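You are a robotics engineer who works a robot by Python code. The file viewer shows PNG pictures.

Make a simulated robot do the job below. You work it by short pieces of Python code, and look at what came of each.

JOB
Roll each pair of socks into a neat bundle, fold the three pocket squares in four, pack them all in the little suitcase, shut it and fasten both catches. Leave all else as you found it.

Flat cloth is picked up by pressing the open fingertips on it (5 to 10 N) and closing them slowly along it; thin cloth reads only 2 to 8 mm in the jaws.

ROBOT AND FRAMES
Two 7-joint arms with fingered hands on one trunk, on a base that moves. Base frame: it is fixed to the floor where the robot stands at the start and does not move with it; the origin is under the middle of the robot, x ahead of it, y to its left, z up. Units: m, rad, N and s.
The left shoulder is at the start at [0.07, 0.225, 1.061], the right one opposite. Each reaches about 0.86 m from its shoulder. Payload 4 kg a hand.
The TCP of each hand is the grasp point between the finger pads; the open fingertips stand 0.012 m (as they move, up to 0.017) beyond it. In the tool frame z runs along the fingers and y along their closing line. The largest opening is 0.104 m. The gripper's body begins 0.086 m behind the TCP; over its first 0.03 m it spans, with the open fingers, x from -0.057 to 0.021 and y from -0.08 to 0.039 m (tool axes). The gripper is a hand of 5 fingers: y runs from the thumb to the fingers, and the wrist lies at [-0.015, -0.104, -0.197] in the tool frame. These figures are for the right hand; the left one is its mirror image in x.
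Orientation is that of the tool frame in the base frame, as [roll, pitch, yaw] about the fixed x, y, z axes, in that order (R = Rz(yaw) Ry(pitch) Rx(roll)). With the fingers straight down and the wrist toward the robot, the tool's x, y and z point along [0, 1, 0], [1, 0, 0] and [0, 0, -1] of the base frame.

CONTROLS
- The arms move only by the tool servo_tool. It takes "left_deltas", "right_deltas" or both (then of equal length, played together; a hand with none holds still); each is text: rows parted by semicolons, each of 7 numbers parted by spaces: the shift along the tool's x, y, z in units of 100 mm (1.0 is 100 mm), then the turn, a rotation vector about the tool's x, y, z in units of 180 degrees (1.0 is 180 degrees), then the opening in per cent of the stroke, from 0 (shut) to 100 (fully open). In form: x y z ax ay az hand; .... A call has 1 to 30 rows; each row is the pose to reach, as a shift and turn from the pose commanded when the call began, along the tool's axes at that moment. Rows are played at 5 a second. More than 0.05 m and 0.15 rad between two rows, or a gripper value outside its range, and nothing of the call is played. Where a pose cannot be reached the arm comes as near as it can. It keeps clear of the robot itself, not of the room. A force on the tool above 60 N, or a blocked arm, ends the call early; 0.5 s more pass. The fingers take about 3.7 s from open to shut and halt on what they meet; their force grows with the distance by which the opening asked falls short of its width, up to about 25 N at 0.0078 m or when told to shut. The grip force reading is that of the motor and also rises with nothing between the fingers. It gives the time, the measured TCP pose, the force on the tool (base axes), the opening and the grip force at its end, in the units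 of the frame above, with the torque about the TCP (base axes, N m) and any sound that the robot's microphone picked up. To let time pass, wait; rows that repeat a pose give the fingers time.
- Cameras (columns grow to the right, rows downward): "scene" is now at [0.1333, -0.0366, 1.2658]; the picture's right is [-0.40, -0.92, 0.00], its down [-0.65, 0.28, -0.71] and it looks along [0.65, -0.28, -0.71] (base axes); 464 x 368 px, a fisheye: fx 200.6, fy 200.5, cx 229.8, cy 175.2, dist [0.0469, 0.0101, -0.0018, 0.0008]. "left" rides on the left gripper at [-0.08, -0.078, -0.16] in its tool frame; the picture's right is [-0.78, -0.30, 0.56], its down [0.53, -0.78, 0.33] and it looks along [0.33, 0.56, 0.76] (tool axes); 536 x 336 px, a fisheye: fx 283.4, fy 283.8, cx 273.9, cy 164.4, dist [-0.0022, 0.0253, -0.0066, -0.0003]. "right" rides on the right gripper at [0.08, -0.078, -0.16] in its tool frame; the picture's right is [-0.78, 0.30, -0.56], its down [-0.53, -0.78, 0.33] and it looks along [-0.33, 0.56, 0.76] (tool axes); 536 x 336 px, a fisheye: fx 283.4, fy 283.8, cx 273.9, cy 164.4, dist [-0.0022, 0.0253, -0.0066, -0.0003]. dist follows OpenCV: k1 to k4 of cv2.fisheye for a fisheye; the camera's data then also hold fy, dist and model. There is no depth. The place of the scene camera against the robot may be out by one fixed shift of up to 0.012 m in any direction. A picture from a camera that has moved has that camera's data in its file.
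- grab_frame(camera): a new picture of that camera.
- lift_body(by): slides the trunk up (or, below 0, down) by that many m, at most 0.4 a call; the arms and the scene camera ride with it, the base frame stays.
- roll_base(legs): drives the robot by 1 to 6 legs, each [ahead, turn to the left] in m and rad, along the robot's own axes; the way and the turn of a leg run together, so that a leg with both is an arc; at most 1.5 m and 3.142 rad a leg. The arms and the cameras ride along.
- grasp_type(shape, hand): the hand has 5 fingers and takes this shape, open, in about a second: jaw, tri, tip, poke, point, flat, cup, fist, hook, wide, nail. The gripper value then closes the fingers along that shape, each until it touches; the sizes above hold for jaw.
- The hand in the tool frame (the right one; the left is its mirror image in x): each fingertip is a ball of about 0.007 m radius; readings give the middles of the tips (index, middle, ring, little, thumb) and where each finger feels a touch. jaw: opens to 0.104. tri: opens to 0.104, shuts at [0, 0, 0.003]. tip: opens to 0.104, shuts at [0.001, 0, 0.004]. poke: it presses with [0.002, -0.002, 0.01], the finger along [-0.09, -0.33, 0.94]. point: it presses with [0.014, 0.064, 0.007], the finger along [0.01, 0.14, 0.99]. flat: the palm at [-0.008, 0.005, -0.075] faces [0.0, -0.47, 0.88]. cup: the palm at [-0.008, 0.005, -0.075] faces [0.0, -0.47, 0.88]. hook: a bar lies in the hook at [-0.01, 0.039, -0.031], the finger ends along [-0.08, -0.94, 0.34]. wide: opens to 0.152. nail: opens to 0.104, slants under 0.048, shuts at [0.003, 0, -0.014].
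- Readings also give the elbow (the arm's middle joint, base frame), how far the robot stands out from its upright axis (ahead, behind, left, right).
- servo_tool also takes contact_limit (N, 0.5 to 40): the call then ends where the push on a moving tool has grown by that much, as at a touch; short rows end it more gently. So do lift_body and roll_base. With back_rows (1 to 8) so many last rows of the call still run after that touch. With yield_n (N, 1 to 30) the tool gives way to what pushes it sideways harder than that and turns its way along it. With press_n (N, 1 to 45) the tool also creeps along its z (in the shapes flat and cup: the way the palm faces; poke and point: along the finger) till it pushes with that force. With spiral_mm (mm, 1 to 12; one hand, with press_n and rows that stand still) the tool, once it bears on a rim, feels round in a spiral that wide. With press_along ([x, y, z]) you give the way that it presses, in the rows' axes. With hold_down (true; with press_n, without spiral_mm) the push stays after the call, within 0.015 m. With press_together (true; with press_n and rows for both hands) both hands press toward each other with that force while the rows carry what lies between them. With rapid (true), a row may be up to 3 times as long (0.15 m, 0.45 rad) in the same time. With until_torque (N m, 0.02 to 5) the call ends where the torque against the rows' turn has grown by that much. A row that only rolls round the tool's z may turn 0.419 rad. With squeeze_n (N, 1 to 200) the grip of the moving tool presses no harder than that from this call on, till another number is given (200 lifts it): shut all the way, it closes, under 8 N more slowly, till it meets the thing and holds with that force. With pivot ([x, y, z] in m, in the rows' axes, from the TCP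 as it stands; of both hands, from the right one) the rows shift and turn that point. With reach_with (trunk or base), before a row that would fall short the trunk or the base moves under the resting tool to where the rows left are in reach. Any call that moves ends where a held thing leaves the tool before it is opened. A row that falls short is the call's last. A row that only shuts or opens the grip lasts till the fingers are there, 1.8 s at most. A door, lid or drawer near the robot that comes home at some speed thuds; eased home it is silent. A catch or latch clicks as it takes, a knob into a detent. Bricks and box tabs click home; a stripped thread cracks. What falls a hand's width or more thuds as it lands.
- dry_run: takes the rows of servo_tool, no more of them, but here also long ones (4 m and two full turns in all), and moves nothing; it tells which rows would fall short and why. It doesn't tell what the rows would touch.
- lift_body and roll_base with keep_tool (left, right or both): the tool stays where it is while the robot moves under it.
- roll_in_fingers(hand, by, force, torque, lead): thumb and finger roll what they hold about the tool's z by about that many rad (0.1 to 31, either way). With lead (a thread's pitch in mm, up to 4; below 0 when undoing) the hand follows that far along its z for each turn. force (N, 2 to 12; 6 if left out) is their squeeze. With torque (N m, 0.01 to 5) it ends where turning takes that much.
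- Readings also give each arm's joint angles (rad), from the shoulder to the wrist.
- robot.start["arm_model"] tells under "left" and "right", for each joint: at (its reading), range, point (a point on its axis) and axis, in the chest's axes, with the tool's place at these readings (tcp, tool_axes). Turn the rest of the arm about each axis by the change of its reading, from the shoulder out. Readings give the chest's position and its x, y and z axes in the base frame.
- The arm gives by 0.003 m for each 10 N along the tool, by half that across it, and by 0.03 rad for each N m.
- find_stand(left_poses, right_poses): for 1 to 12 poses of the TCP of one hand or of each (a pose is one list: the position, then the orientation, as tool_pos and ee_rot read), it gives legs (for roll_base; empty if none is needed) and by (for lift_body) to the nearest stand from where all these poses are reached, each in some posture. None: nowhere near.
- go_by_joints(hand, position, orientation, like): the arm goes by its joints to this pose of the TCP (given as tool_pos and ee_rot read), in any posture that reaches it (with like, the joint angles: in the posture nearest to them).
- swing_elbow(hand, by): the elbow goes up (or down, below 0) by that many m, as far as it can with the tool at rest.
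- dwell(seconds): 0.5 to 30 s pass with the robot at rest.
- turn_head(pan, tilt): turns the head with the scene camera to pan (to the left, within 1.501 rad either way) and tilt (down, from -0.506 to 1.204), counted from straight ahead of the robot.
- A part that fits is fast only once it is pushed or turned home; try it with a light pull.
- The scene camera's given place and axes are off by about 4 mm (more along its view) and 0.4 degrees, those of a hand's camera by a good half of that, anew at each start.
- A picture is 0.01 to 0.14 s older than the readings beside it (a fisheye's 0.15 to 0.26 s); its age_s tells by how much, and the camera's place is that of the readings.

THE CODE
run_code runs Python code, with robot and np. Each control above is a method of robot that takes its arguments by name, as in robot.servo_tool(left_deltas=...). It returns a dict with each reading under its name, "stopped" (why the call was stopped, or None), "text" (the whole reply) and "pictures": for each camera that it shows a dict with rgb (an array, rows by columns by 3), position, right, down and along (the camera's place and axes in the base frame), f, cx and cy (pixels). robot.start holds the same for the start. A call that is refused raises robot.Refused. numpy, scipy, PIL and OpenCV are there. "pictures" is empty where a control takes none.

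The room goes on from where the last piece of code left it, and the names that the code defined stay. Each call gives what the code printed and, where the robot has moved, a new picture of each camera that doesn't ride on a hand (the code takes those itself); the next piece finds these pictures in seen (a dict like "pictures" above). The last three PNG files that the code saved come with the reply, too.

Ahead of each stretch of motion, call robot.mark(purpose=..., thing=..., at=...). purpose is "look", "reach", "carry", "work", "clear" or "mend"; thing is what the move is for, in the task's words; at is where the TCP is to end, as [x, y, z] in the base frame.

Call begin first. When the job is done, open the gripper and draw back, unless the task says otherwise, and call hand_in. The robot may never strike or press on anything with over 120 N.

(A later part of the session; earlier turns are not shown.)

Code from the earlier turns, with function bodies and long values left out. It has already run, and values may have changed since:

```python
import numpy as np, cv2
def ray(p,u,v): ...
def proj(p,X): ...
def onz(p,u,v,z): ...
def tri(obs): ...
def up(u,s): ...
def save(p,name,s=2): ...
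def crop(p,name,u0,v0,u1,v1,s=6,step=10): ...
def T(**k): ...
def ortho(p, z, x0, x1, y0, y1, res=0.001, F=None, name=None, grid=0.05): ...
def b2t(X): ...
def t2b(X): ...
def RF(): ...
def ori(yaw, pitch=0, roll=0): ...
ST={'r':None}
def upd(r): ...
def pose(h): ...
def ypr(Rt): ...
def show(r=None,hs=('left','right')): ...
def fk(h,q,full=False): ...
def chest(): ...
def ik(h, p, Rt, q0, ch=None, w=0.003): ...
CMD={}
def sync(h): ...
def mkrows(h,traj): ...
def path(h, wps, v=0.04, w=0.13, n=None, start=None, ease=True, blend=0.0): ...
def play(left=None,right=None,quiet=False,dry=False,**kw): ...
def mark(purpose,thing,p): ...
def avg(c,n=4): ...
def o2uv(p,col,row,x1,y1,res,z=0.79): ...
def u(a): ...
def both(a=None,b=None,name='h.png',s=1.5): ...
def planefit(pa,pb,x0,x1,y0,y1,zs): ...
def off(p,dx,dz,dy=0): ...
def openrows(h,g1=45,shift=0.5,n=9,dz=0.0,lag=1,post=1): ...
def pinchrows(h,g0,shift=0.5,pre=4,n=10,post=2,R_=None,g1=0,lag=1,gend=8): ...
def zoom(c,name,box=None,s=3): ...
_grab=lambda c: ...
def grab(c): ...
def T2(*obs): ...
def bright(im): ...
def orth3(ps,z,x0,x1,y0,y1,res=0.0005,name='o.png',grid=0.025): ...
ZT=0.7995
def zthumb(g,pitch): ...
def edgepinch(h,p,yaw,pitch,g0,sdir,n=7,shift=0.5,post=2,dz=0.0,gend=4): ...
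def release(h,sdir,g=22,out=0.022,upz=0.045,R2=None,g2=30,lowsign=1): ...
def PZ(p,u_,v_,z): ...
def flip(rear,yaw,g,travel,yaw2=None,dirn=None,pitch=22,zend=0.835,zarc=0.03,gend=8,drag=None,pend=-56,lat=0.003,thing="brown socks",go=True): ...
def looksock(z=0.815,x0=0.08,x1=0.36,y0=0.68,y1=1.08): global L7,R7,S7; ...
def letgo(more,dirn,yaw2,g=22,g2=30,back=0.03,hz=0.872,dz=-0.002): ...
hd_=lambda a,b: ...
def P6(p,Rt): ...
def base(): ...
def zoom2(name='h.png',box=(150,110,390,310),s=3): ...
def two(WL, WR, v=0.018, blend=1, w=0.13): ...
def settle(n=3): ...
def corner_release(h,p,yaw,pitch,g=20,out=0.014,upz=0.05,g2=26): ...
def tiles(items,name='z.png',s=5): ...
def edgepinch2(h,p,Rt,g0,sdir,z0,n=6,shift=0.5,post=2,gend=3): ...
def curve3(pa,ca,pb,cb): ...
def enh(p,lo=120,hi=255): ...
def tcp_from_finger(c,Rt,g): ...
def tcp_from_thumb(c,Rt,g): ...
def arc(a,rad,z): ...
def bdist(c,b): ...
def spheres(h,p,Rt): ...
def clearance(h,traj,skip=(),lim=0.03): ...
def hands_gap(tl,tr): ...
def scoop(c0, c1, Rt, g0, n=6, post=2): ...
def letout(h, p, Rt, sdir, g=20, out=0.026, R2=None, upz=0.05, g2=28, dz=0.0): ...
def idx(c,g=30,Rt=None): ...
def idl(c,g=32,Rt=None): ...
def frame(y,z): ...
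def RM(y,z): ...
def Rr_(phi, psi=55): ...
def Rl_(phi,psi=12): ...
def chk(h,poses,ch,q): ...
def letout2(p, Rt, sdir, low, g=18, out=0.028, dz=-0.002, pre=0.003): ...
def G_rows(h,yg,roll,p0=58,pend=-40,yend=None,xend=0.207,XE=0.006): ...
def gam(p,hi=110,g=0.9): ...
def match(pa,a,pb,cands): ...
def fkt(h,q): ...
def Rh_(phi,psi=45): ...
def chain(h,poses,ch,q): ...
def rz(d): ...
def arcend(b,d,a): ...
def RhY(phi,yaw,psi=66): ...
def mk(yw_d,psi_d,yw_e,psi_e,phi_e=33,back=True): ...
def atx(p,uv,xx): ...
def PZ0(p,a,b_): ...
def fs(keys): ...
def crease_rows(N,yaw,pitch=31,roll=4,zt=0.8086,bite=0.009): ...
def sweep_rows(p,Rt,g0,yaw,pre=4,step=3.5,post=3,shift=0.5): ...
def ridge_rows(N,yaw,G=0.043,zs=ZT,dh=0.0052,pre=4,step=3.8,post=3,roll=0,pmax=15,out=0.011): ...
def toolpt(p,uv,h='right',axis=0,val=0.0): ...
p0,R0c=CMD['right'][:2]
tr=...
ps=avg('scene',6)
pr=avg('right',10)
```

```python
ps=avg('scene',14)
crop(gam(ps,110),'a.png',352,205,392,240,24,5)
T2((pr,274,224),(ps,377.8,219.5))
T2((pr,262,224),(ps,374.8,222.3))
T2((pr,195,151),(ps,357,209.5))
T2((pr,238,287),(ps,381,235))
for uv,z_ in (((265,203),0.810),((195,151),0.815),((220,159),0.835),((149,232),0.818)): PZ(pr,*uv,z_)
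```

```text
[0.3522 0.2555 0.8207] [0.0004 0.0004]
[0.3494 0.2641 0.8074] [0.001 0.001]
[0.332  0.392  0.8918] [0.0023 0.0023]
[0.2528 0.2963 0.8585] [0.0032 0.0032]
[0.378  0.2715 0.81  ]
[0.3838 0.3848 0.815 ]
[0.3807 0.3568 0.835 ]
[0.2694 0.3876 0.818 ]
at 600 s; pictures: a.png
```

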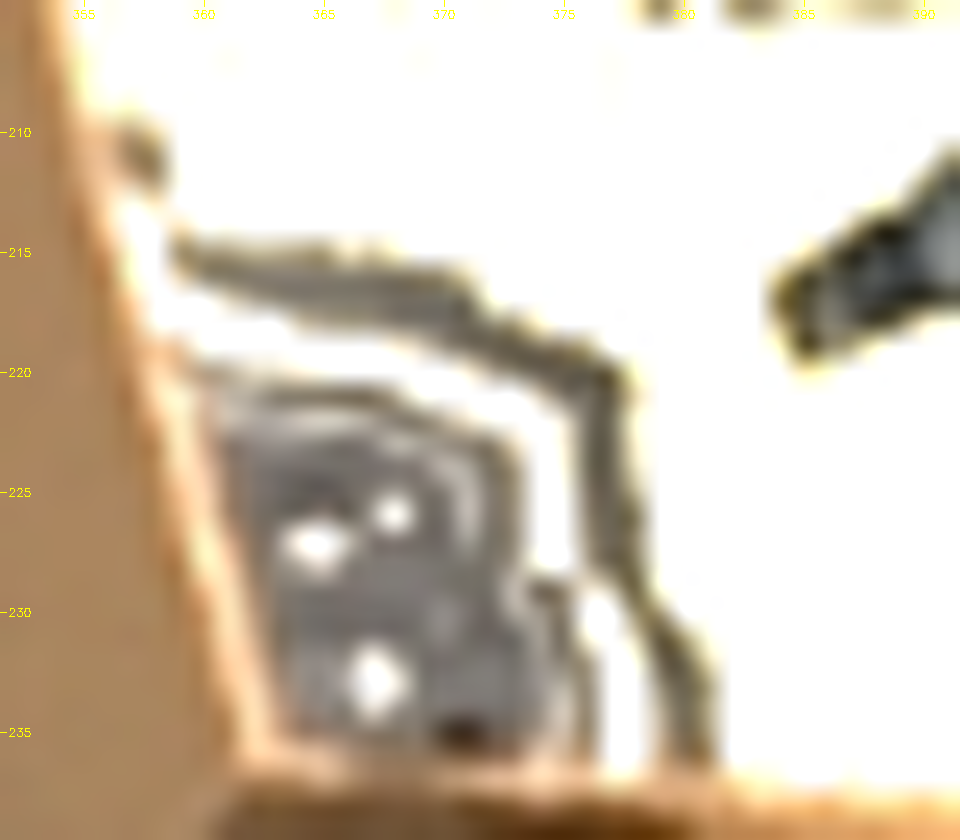

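```python
Rs=ori(12,-22,0); g=6
def fc(x,y,zb): return tcp_from_finger(np.array([x,y,zb+0.008]),Rs,g)
W=[(np.array([0.288,0.305,0.885]),ori(8,-12,0),14),(fc(0.300,0.296,0.832),Rs,g),(fc(0.304,0.297,0.8165),Rs,g)]
tr=path('right',W,v=0.018,blend=1)
tr+=[(fc(0.304+0.006*k,0.297+0.0022*k,0.8145),Rs,g) for k in (0,1,2,3,4)]
mark('mend','black pocket square',tr[-1][0])
play(right=tr)
ps=avg('scene',6); pr=avg('right',10)
crop(gam(pr,110),'b.png',140,100,360,300,5,10)
orth3([gam(pr,110)],0.818,0.21,0.45,0.22,0.42,res=0.0003)
```

```text
right t=603.6 [0.3198 0.3039 0.8306] [ 12.2 -21.9   0. ] F [-1.4 -1.3  1.5] w 0.0067 gf 0.1 elb [-0.    0.22  1.1 ]
at 604 s; pictures: scene, b.png, o.png
```

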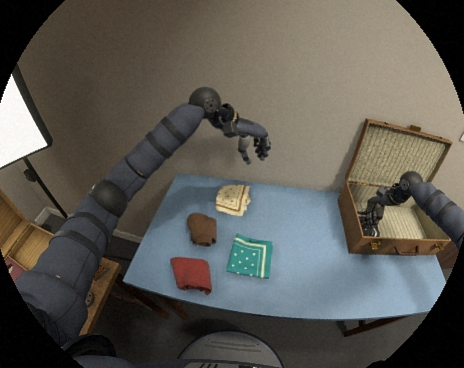

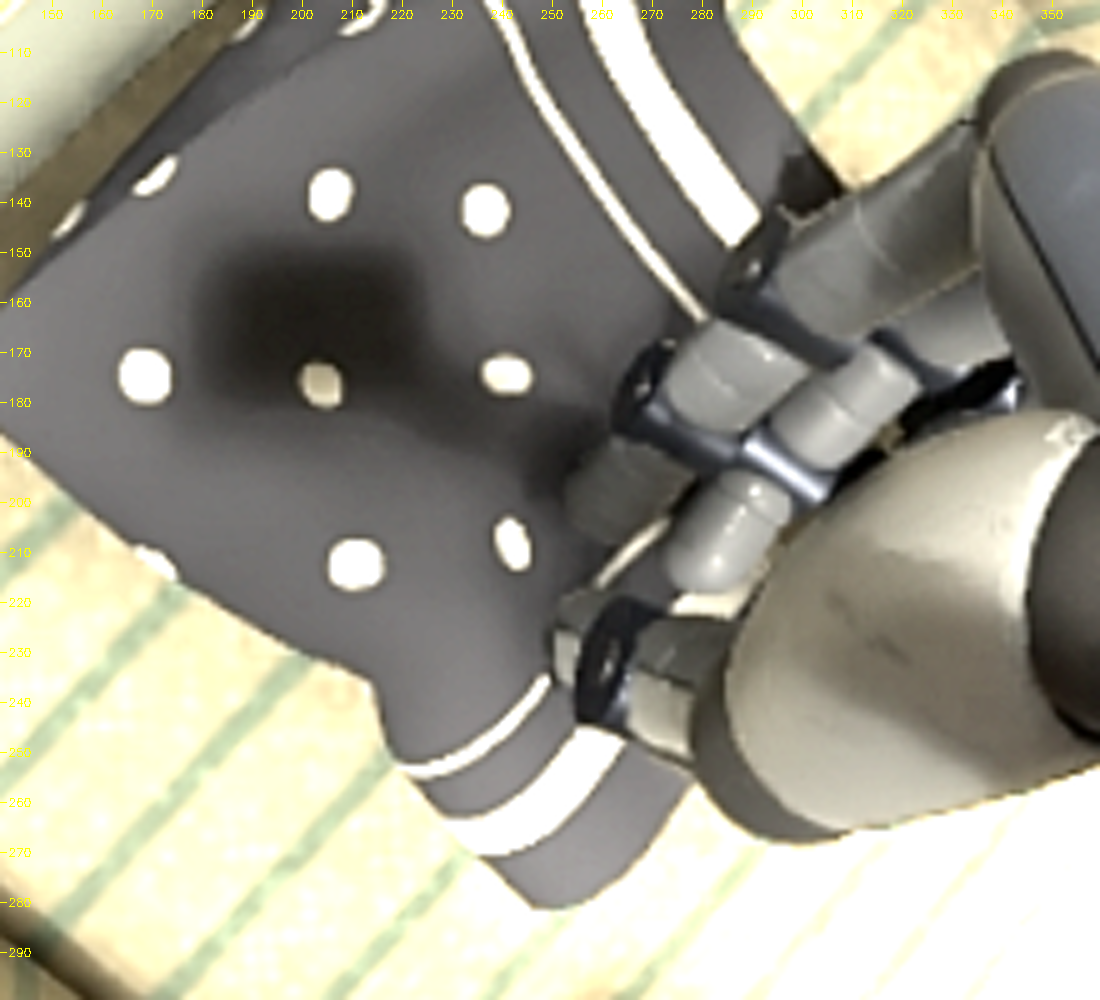

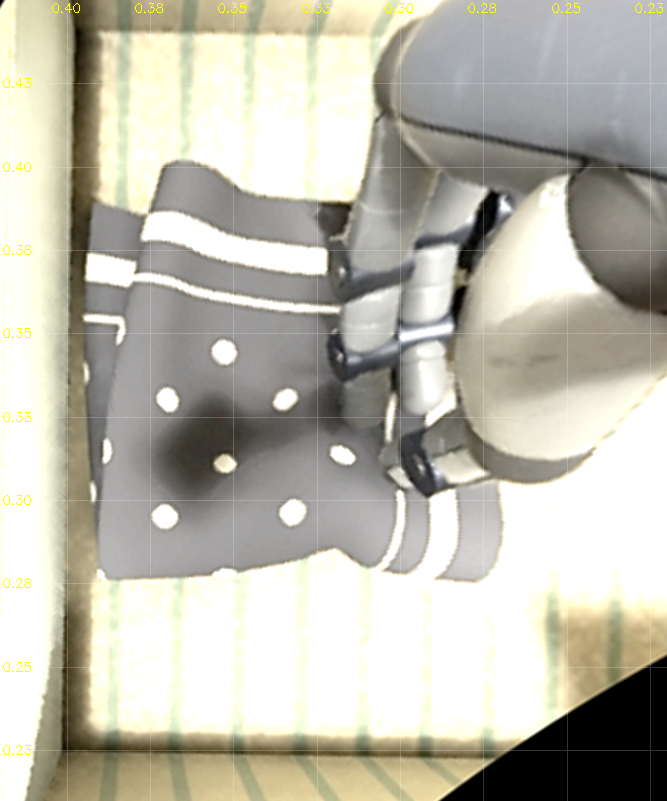

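```python
p0,R0c=CMD['right'][:2]
W=[(p0+[0,0,0.045],ori(8,-16,0),14),(np.array([0.29,0.345,0.955]),ori(0,0,0),30)]
tr=path('right',W,v=0.028,blend=1)
mark('clear','black pocket square',W[-1][0])
play(right=tr)
pr=avg('right',8)
orth3([gam(pr,110)],0.818,0.21,0.45,0.22,0.42,res=0.0004,name='a.png')
W=[(np.array([0.23,0.50,0.96]),ori(0,5,0),36),(np.array([0.15,0.68,0.92]),ori(0,7,0),38),(np.array([0.135,0.725,0.885]),ori(0,7,0),38)]
tr=path('right',W,v=0.04,blend=1)
d=play(right=tr,dry=True)
if 'every row is in reach' in d['text']:
    mark('reach','green pocket square',W[-1][0])
    play(right=tr)
    ps=avg('scene',6); pr=avg('right',8); pl=avg('left',6)
    orth3([pr,ps],0.805,0.05,0.30,0.62,0.85,res=0.0004)
    both(pl,pr)
```

```text
right t=605.1 [0.2895 0.3445 0.9559] [ 0.1  0.4 -0. ] F [ 0.4 -0.  -0.5] w 0.0314 gf 0.0 elb [-0.09  0.18  1.14]
every row is in reach
right fingertips at the last pose, as now bent (base frame): [[0.701, 0.46, 0.885], [0.694, 0.445, 0.885], [0.689, 0.428, 0.889], [0.684, 0.414, 0.901], [0.656, 0.47, 0.88]]
right t=607.9 [0.1342 0.7243 0.8853] [0.  6.9 0. ] F [ 1.3 -0.5  1.5] w 0.039 gf 0.2 elb [0.16 0.44 1.11]
at 608 s; pictures: scene, a.png, o.png, h.png
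```

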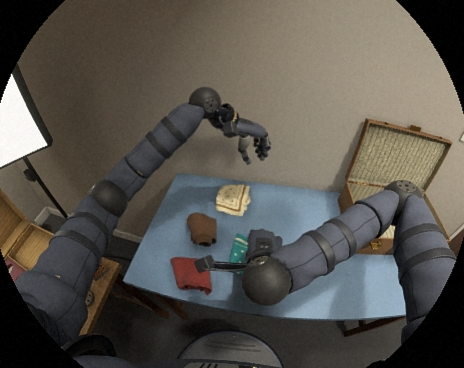

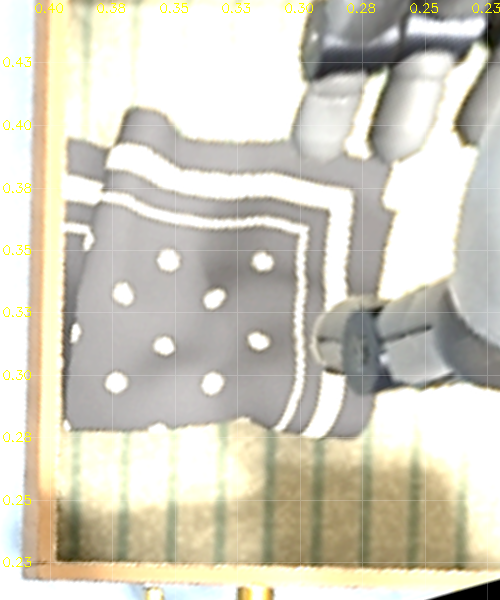

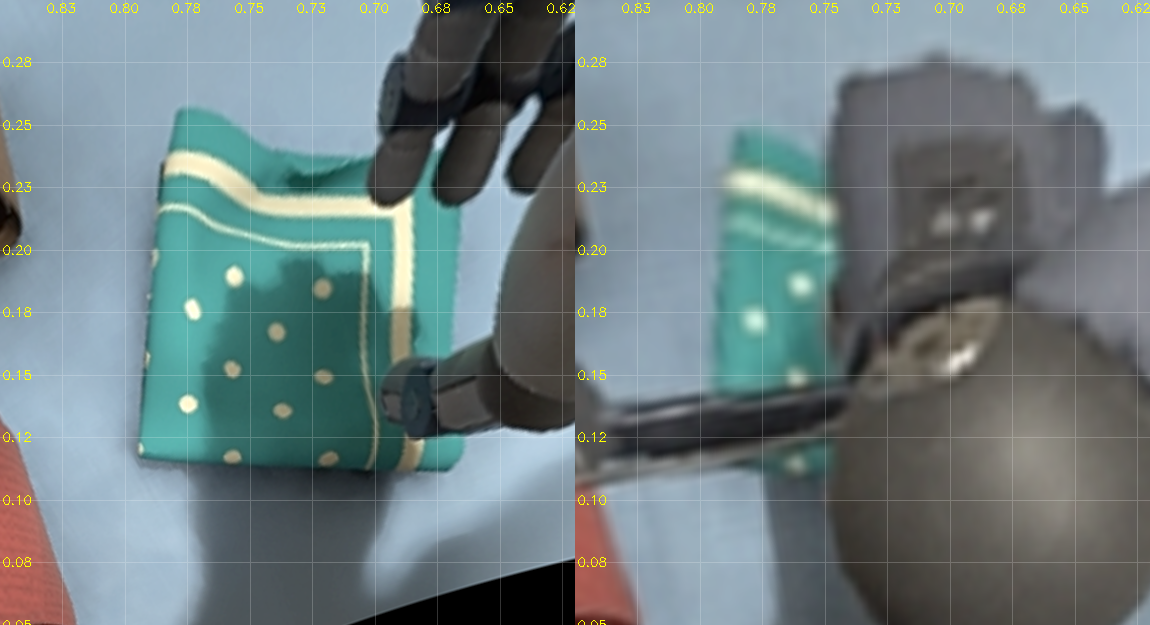

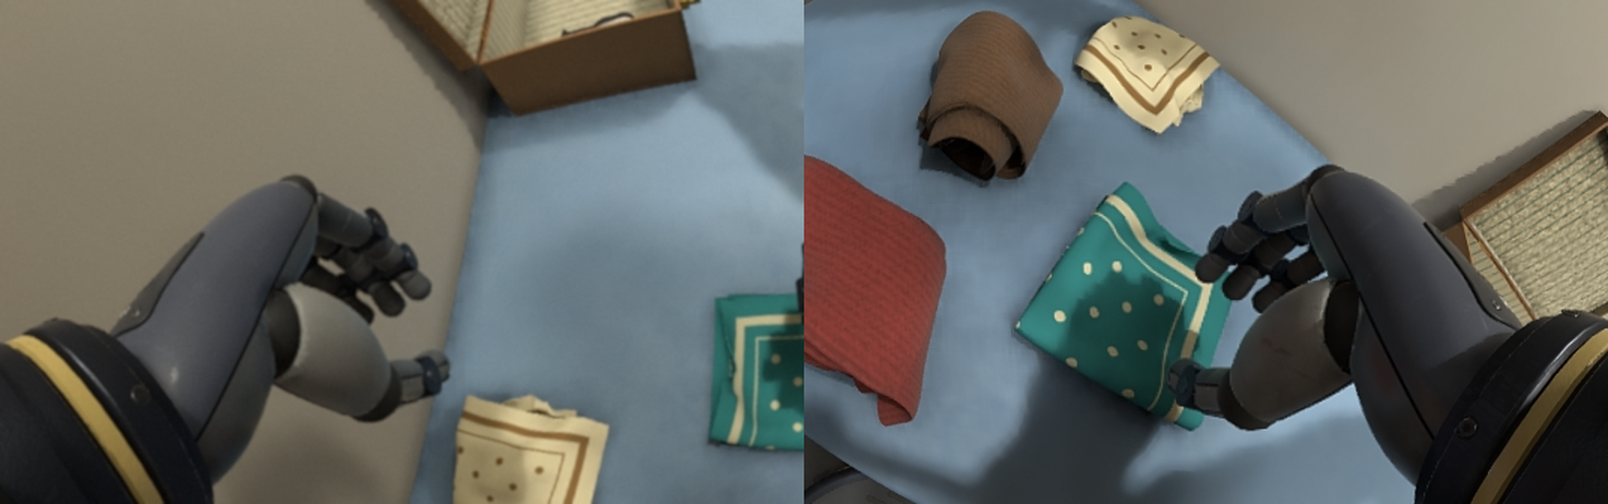

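```python
rr=ridge_rows((0.113,0.734),-2,zs=ZT+0.0015,dh=0.0040)
pT,Rp,g0=rr[0]
tr=path('right',[(pT+[0,0,0.02],Rp,g0),(pT+[0,0,0.0015],Rp,g0)],v=0.02,blend=1)
d=play(right=tr+rr[3:],dry=True)
if 'every row is in reach' in d['text']:
    mark('reach','green pocket square',rr[-1][0])
    ST['r'].pop('right_touch',None)
    play(right=tr)
    play(right=rr[1:],press_n=7,squeeze_n=14)
    print(ST['r']['right_fingertips'])
    pr=avg('right',6); pl=avg('left',6)
    both(pl,pr)
```

```text
every row is in reach
right fingertips at the last pose, as now bent (base frame): [[0.717, 0.462, 0.817], [0.711, 0.446, 0.817], [0.704, 0.43, 0.821], [0.697, 0.417, 0.833], [0.667, 0.476, 0.805]]
right t=609.5 [0.1282 0.7332 0.8153] [-1.7  5.3  0.2] F [ 0.4 -0.7  2.1] w 0.0395 gf 0.0 elb [0.15 0.46 1.07]
right t=613.3 [0.1447 0.733  0.8134] [-1.8 14.1  0.2] F [-1.8 -0.8  7.6] w 0.0078 gf 14.1 elb [0.15 0.47 1.07]
[[0.0058, 0.0106, 0.0037], [-0.011, 0.0098, 0.0025], [-0.0281, 0.0058, 0.0014], [-0.0424, 0.0066, -0.0128], [0.0008, -0.0053, 0.0006]]
at 613 s; pictures: scene, h.png
```

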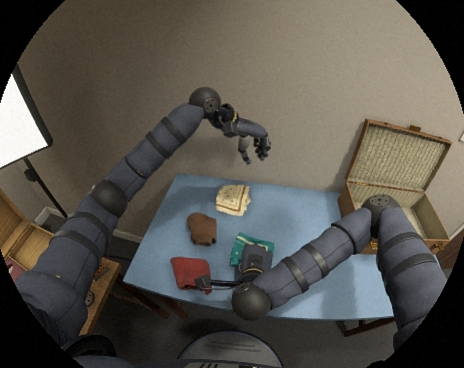

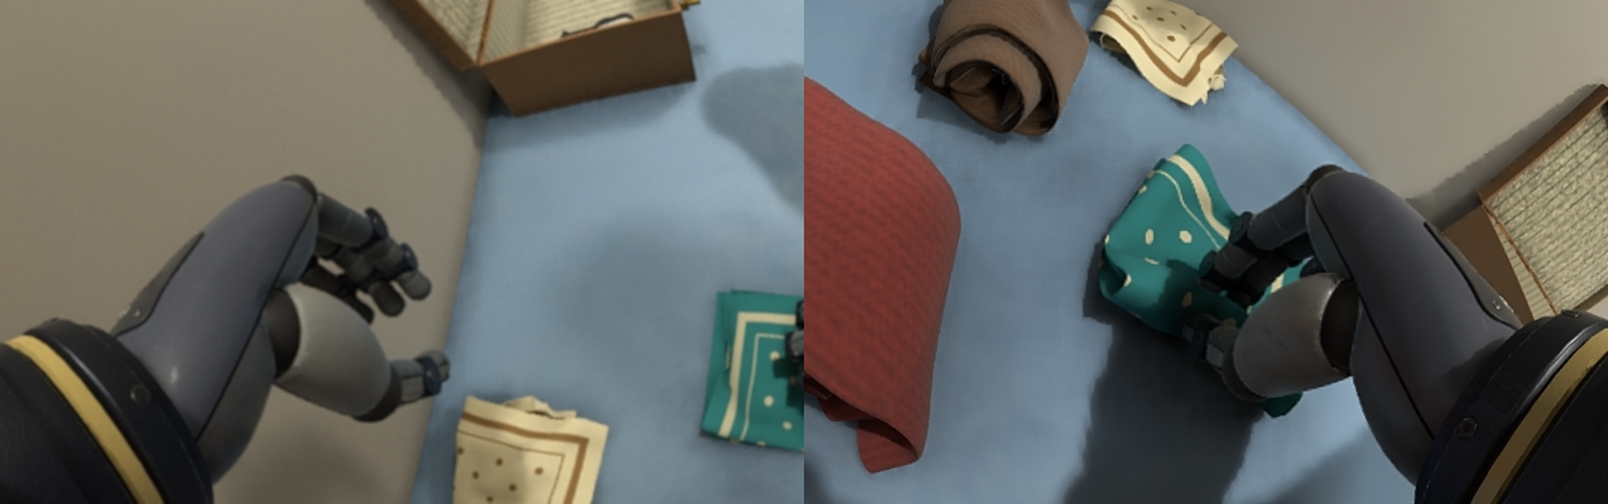

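```python
settle(); pr=avg('right',4); crop(pr,'b.png',170,80,370,300,4,10)
sync('right')
p0=CMD['right'][0]
W=[(p0+[0.003,0,0.025],ori(-2,14,0),0),(np.array([0.165,0.725,0.895]),ori(0,10,0),0),(np.array([0.19,0.69,0.975]),ori(0,6,0),0)]
tr=path('right',W,v=0.018,blend=1)
mark('carry','green pocket square',W[-1][0])
play(right=tr)
settle()
ps=avg('scene',6); pr=avg('right',8); pl=avg('left',6)
both(gam(pl,190),gam(pr,190))
```

```text
right t=615.8 [0.1912 0.69   0.9724] [-0.2  5.9  0.1] F [ 1.2  0.2 -0.1] w 0.0061 gf 13.9 elb [0.14 0.37 1.18]
at 617 s; pictures: scene, b.png, h.png
```

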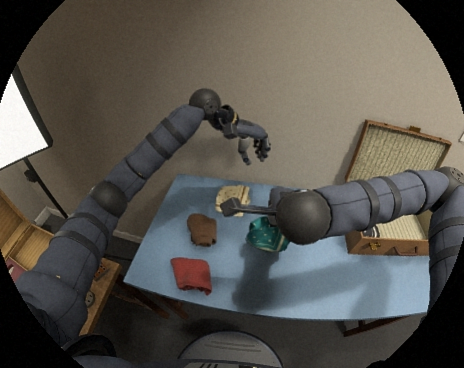

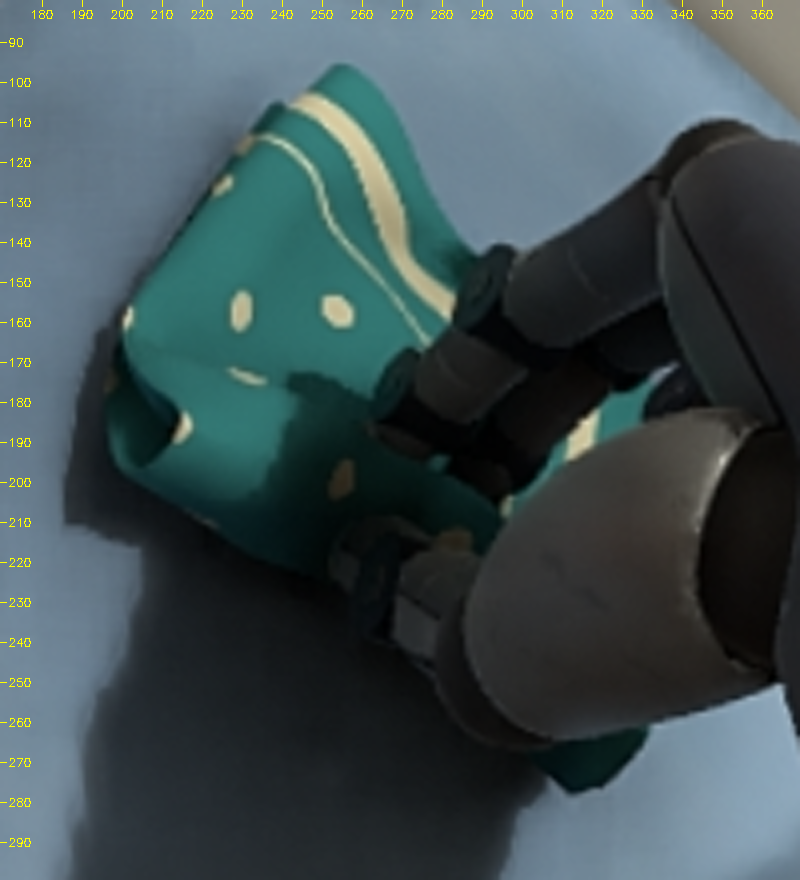

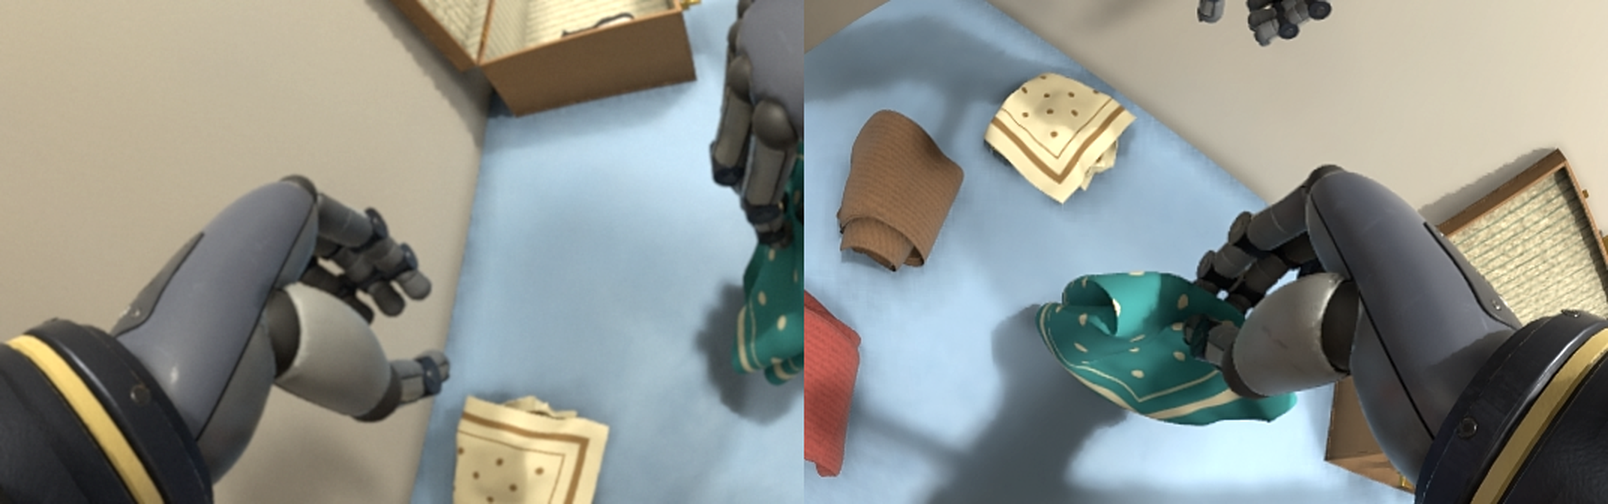

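```python
W=[(np.array([0.24,0.58,1.04]),ori(0,6,0),0),(np.array([0.33,0.36,1.06]),ori(0,7,0),0),(np.array([0.38,0.215,1.04]),ori(0,8,0),0),(np.array([0.392,0.200,0.99]),ori(0,10,0),0),(np.array([0.42,0.200,0.955]),ori(0,20,0),0)]
tr=path('right',W,v=0.034,blend=1); print(len(tr))
d=play(right=tr,dry=True)
if 'every row is in reach' in d['text']:
    mark('carry','green pocket square',W[-1][0])
    play(right=tr)
    settle()
    ps=avg('scene',6); pr=avg('right',8)
    crop(gam(ps,160),'a.png',340,150,450,260,8,10)
    crop(gam(pr,170),'b.png',120,140,360,320,5,10)
```

```text
20
every row is in reach
right fingertips at the last pose, as now bent (base frame): [[0.775, -0.127, 0.952], [0.767, -0.143, 0.952], [0.757, -0.157, 0.953], [0.748, -0.171, 0.965], [0.758, -0.127, 0.949]]
right t=621.2 [0.4187 0.1987 0.9519] [-0.1 19.6 -0.3] F [-0.1 -1.3  1.4] w 0.0061 gf 13.8 elb [-0.05  0.19  1.13]
at 622 s; pictures: scene, a.png, b.png
```

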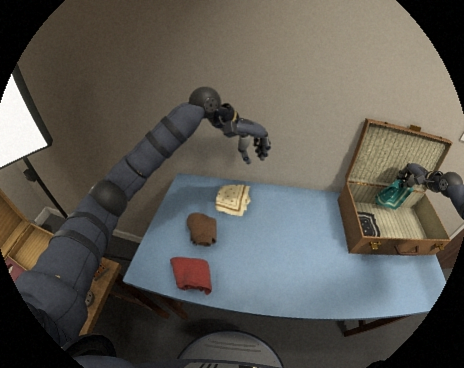

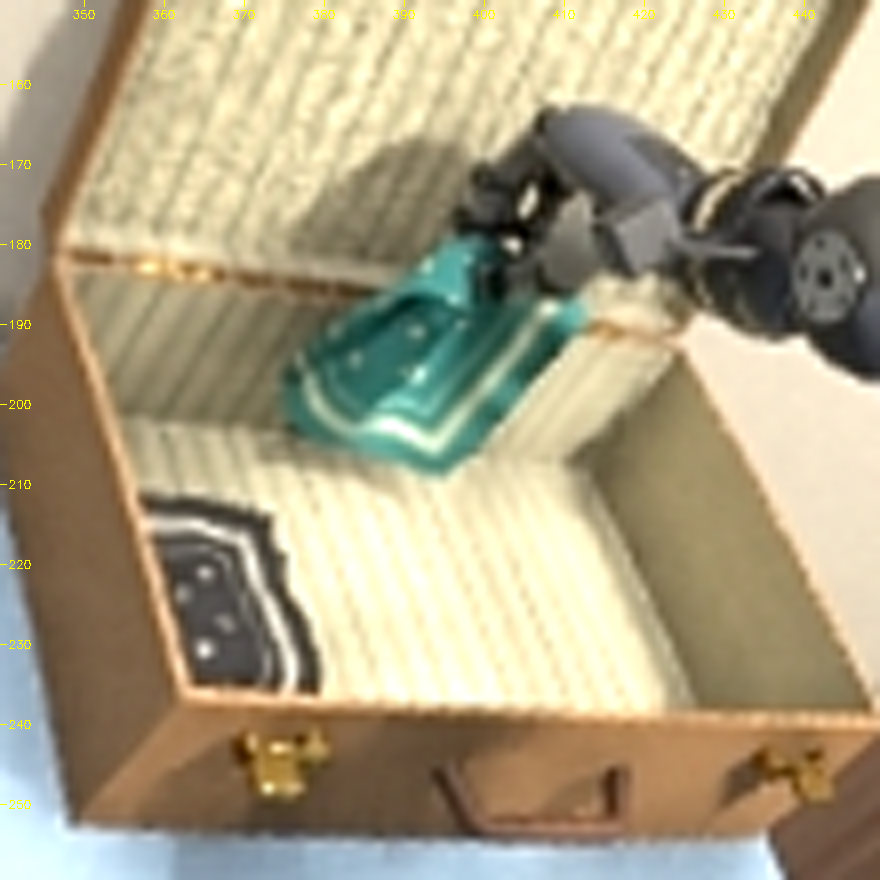

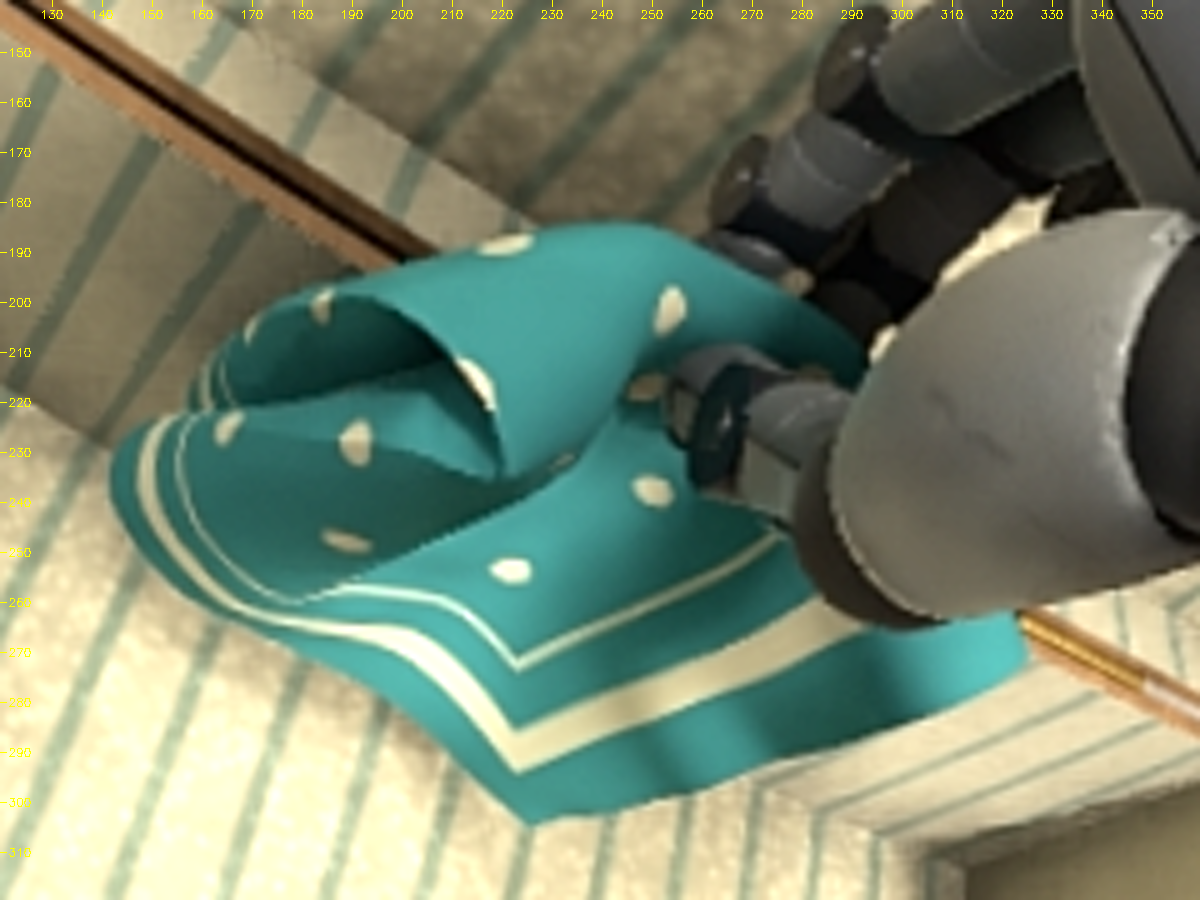

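```python
T2((pr,225.5,304.5),(ps,394.5,209))
T2((pr,141.5,235),(ps,374.5,200))
T2((pr,185,273),(ps,384,206))
T2((pr,325,270),(ps,412.5,189))
```

```text
[0.4019 0.1571 0.8327] [0.0017 0.0017]
[0.4225 0.2609 0.849 ] [0.0033 0.0033]
[0.4168 0.2048 0.8292] [0.0011 0.0011]
[0.4066 0.1366 0.9455] [0.0009 0.0009]
at 622 s; pictures: none, as the robot has not moved
```

```python
lay=[(0.421,0.935,22),(0.402,0.926,21),(0.380,0.918,18),(0.353,0.901,14),(0.325,0.873,10),(0.305,0.848,6),(0.297,0.833,4)]
W=[(np.array([x,0.199,z]),ori(0,pt_,0),0) for x,z,pt_ in lay]
tr=path('right',W,v=0.016,blend=1)
mark('carry','green pocket square',W[-1][0])
play(right=tr)
settle()
ps=avg('scene',6); pr=avg('right',8)
save(gam(pr,170),'b.png',2)
orth3([gam(pr,170)],0.818,0.21,0.45,0.10,0.34,res=0.0004)
```

```text
right t=625.0 [0.295  0.1981 0.8302] [-0.3  3.7 -0.1] F [ 1.3 -1.2  1.7] w 0.0061 gf 13.8 elb [-0.11  0.18  1.13]
at 625 s; pictures: scene, b.png, o.png
```

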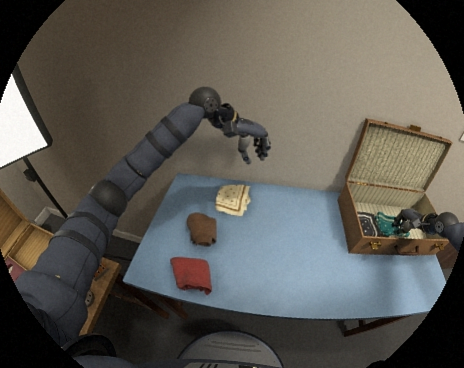

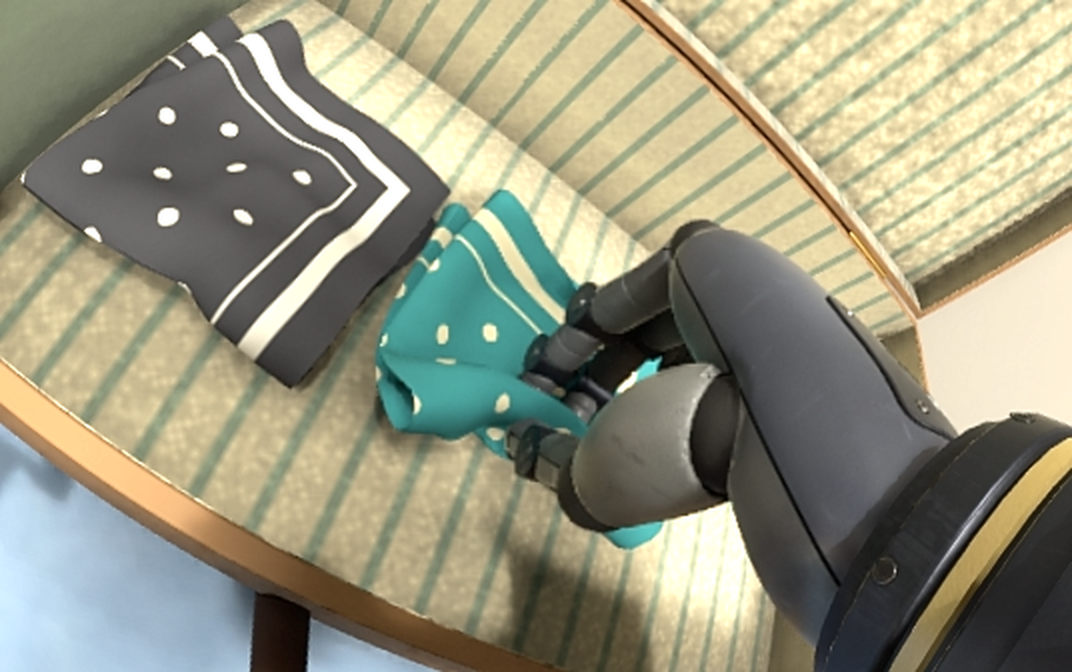

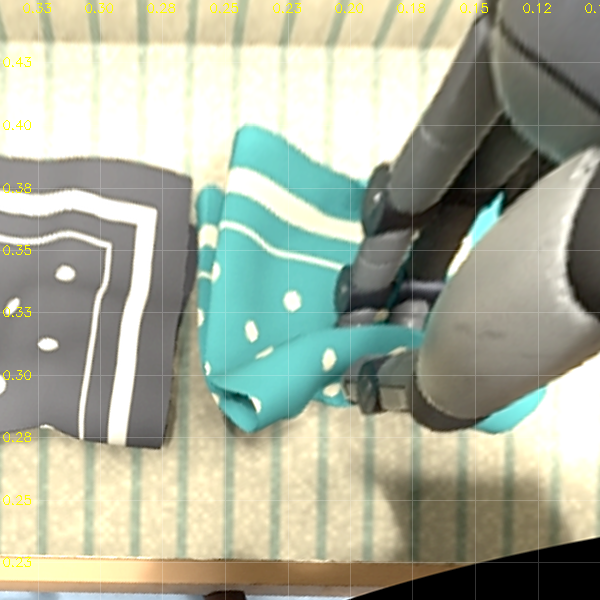

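```python
p0,R0c=CMD['right'][:2]
tr=[(p0+[0.0,0,-0.002],R0c,9),(p0+[0.0,0,-0.004],R0c,14),(p0+[-0.001,0,-0.004],R0c,19),(p0+[-0.002,0,-0.003],R0c,24),(p0+[-0.003,0,0.0],R0c,29),(p0+[-0.003,0,0.008],R0c,33)]
tr+=path('right',[(p0+[-0.002,0,0.06],ori(0,3,0),38),(np.array([0.285,0.21,0.95]),ori(0,3,0),38)],v=0.028,start=tr[-1],blend=1)
mark('clear','green pocket square',tr[-1][0])
play(right=tr)
settle()
ps=avg('scene',6); pr=avg('right',10)
crop(gam(pr,150),'b.png',120,120,320,310,5,10)
orth3([gam(pr,170)],0.818,0.21,0.45,0.10,0.40,res=0.0004)
```

```text
right t=627.6 [0.2842 0.2091 0.9475] [-0.3  3.  -0.4] F [ 2.  -0.7  0.3] w 0.0384 gf 0.0 elb [-0.14  0.18  1.15]
at 628 s; pictures: scene, b.png, o.png
```

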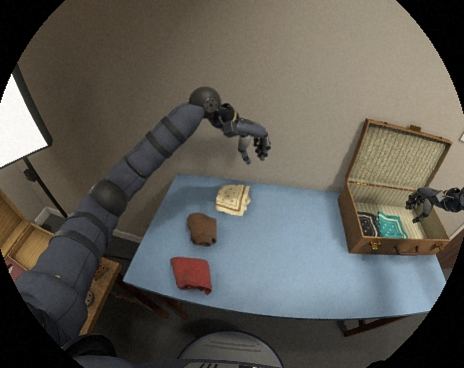

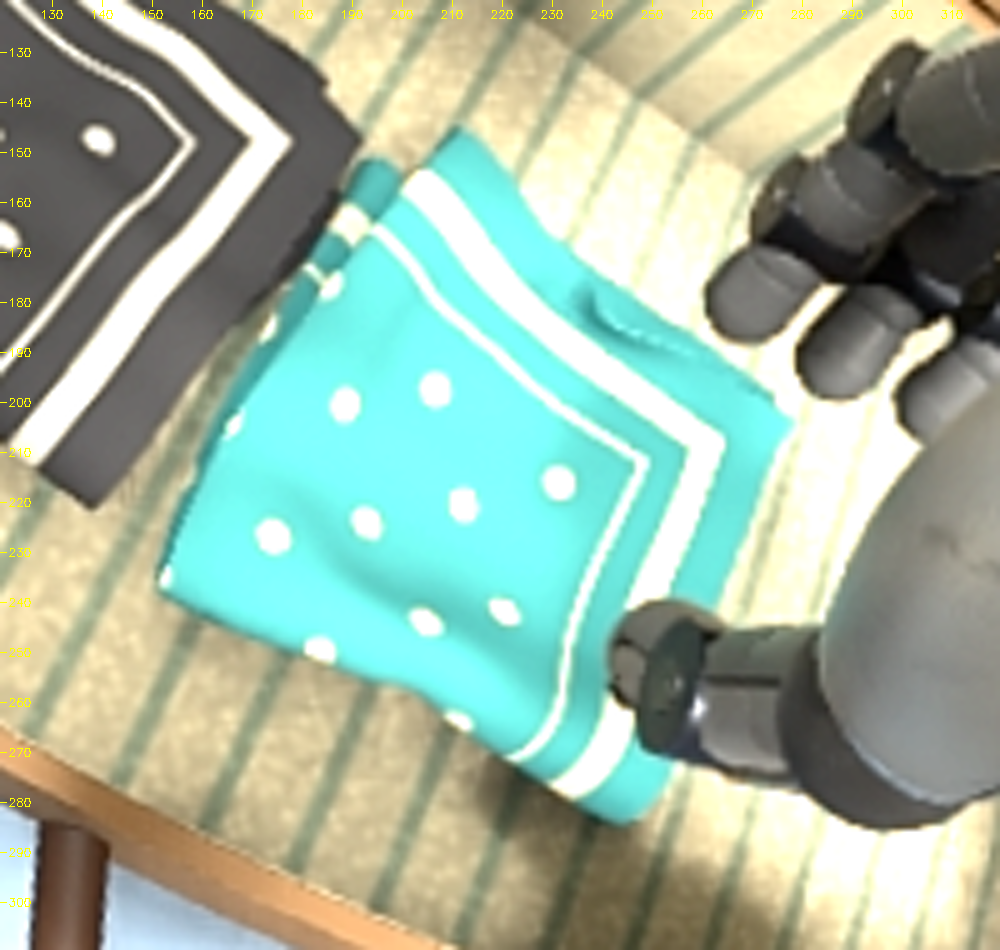

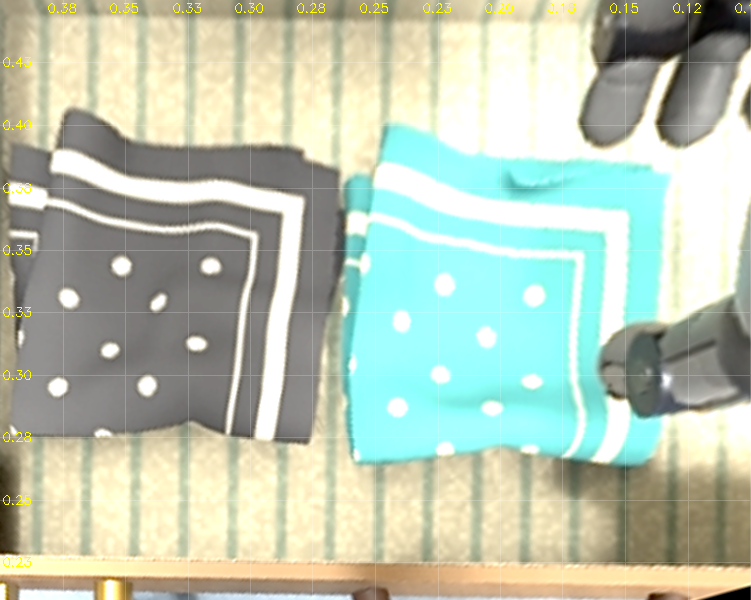

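```python
W=[(np.array([0.26,0.33,0.99]),ori(10,5,0),38),(np.array([0.25,0.50,0.97]),ori(35,14,0),38),(np.array([0.29,0.63,0.90]),ori(62,25,-5),38)]
tr=path('right',W,v=0.04,blend=1)
hands_gap([(*CMD['left'][:2],0)]*len(tr),tr)
d=play(right=tr,dry=True)
if 'every row is in reach' in d['text']:
    mark('reach','cream pocket square',W[-1][0])
    play(right=tr)
    ps=avg('scene',6); pr=avg('right',10); pl=avg('left',6)
    both(pl,pr)
```

```text
gap (np.float64(0.118), 'tcp', 'knI', 12)
every row is in reach
right fingertips at the last pose, as now bent (base frame): [[0.807, 0.34, 0.904], [0.818, 0.327, 0.905], [0.827, 0.313, 0.91], [0.833, 0.3, 0.923], [0.773, 0.303, 0.883]]
right t=630.6 [0.2903 0.6289 0.897 ] [61.4 24.8 -4.9] F [ 2.1 -1.8  1.4] w 0.0384 gf 0.0 elb [0.02 0.23 1.09]
at 631 s; pictures: scene, h.png
```

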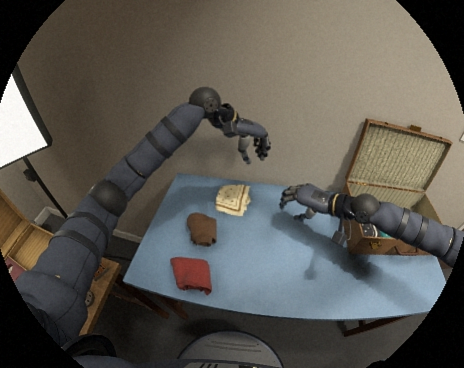

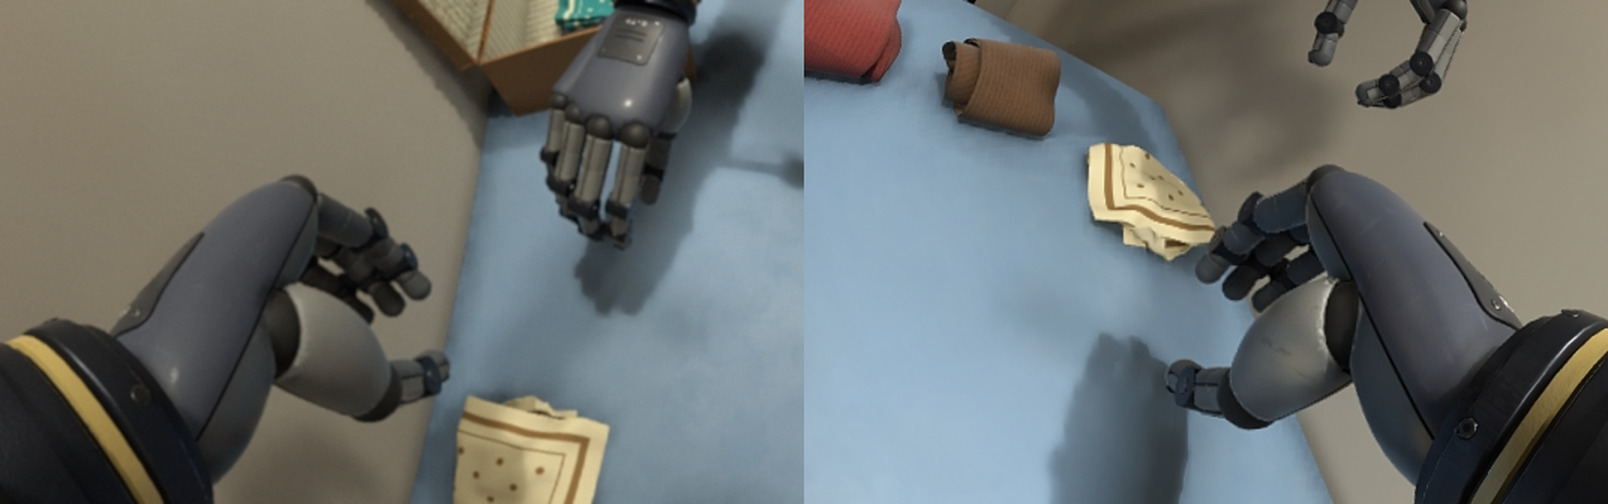

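```python
pr=avg('right',16); pl=avg('left',16)
crop(gam(pr,210,1.2),'b.png',180,85,285,185,10,10)
crop(gam(pl,210,1.2),'a.png',295,250,415,336,9,10)
print('top corner'); T2((pr,194,146),(pl,406,284))
print('top crease end'); T2((pr,275,159),(pl,310,264))
print('low corner1'); T2((pr,213,162),(pl,384,273))
print('low 2'); T2((pr,244,174),(pl,360,264))
```

```text
top corner
[0.3203 0.7737 0.81  ] [0.0006 0.0006]
top crease end
[0.4397 0.7644 0.8397] [0.0048 0.0048]
low corner1
[0.3513 0.7617 0.8046] [0.0016 0.0016]
low 2
[0.3882 0.7498 0.8113] [0.0033 0.0033]
at 631 s; pictures: b.png, a.png
```

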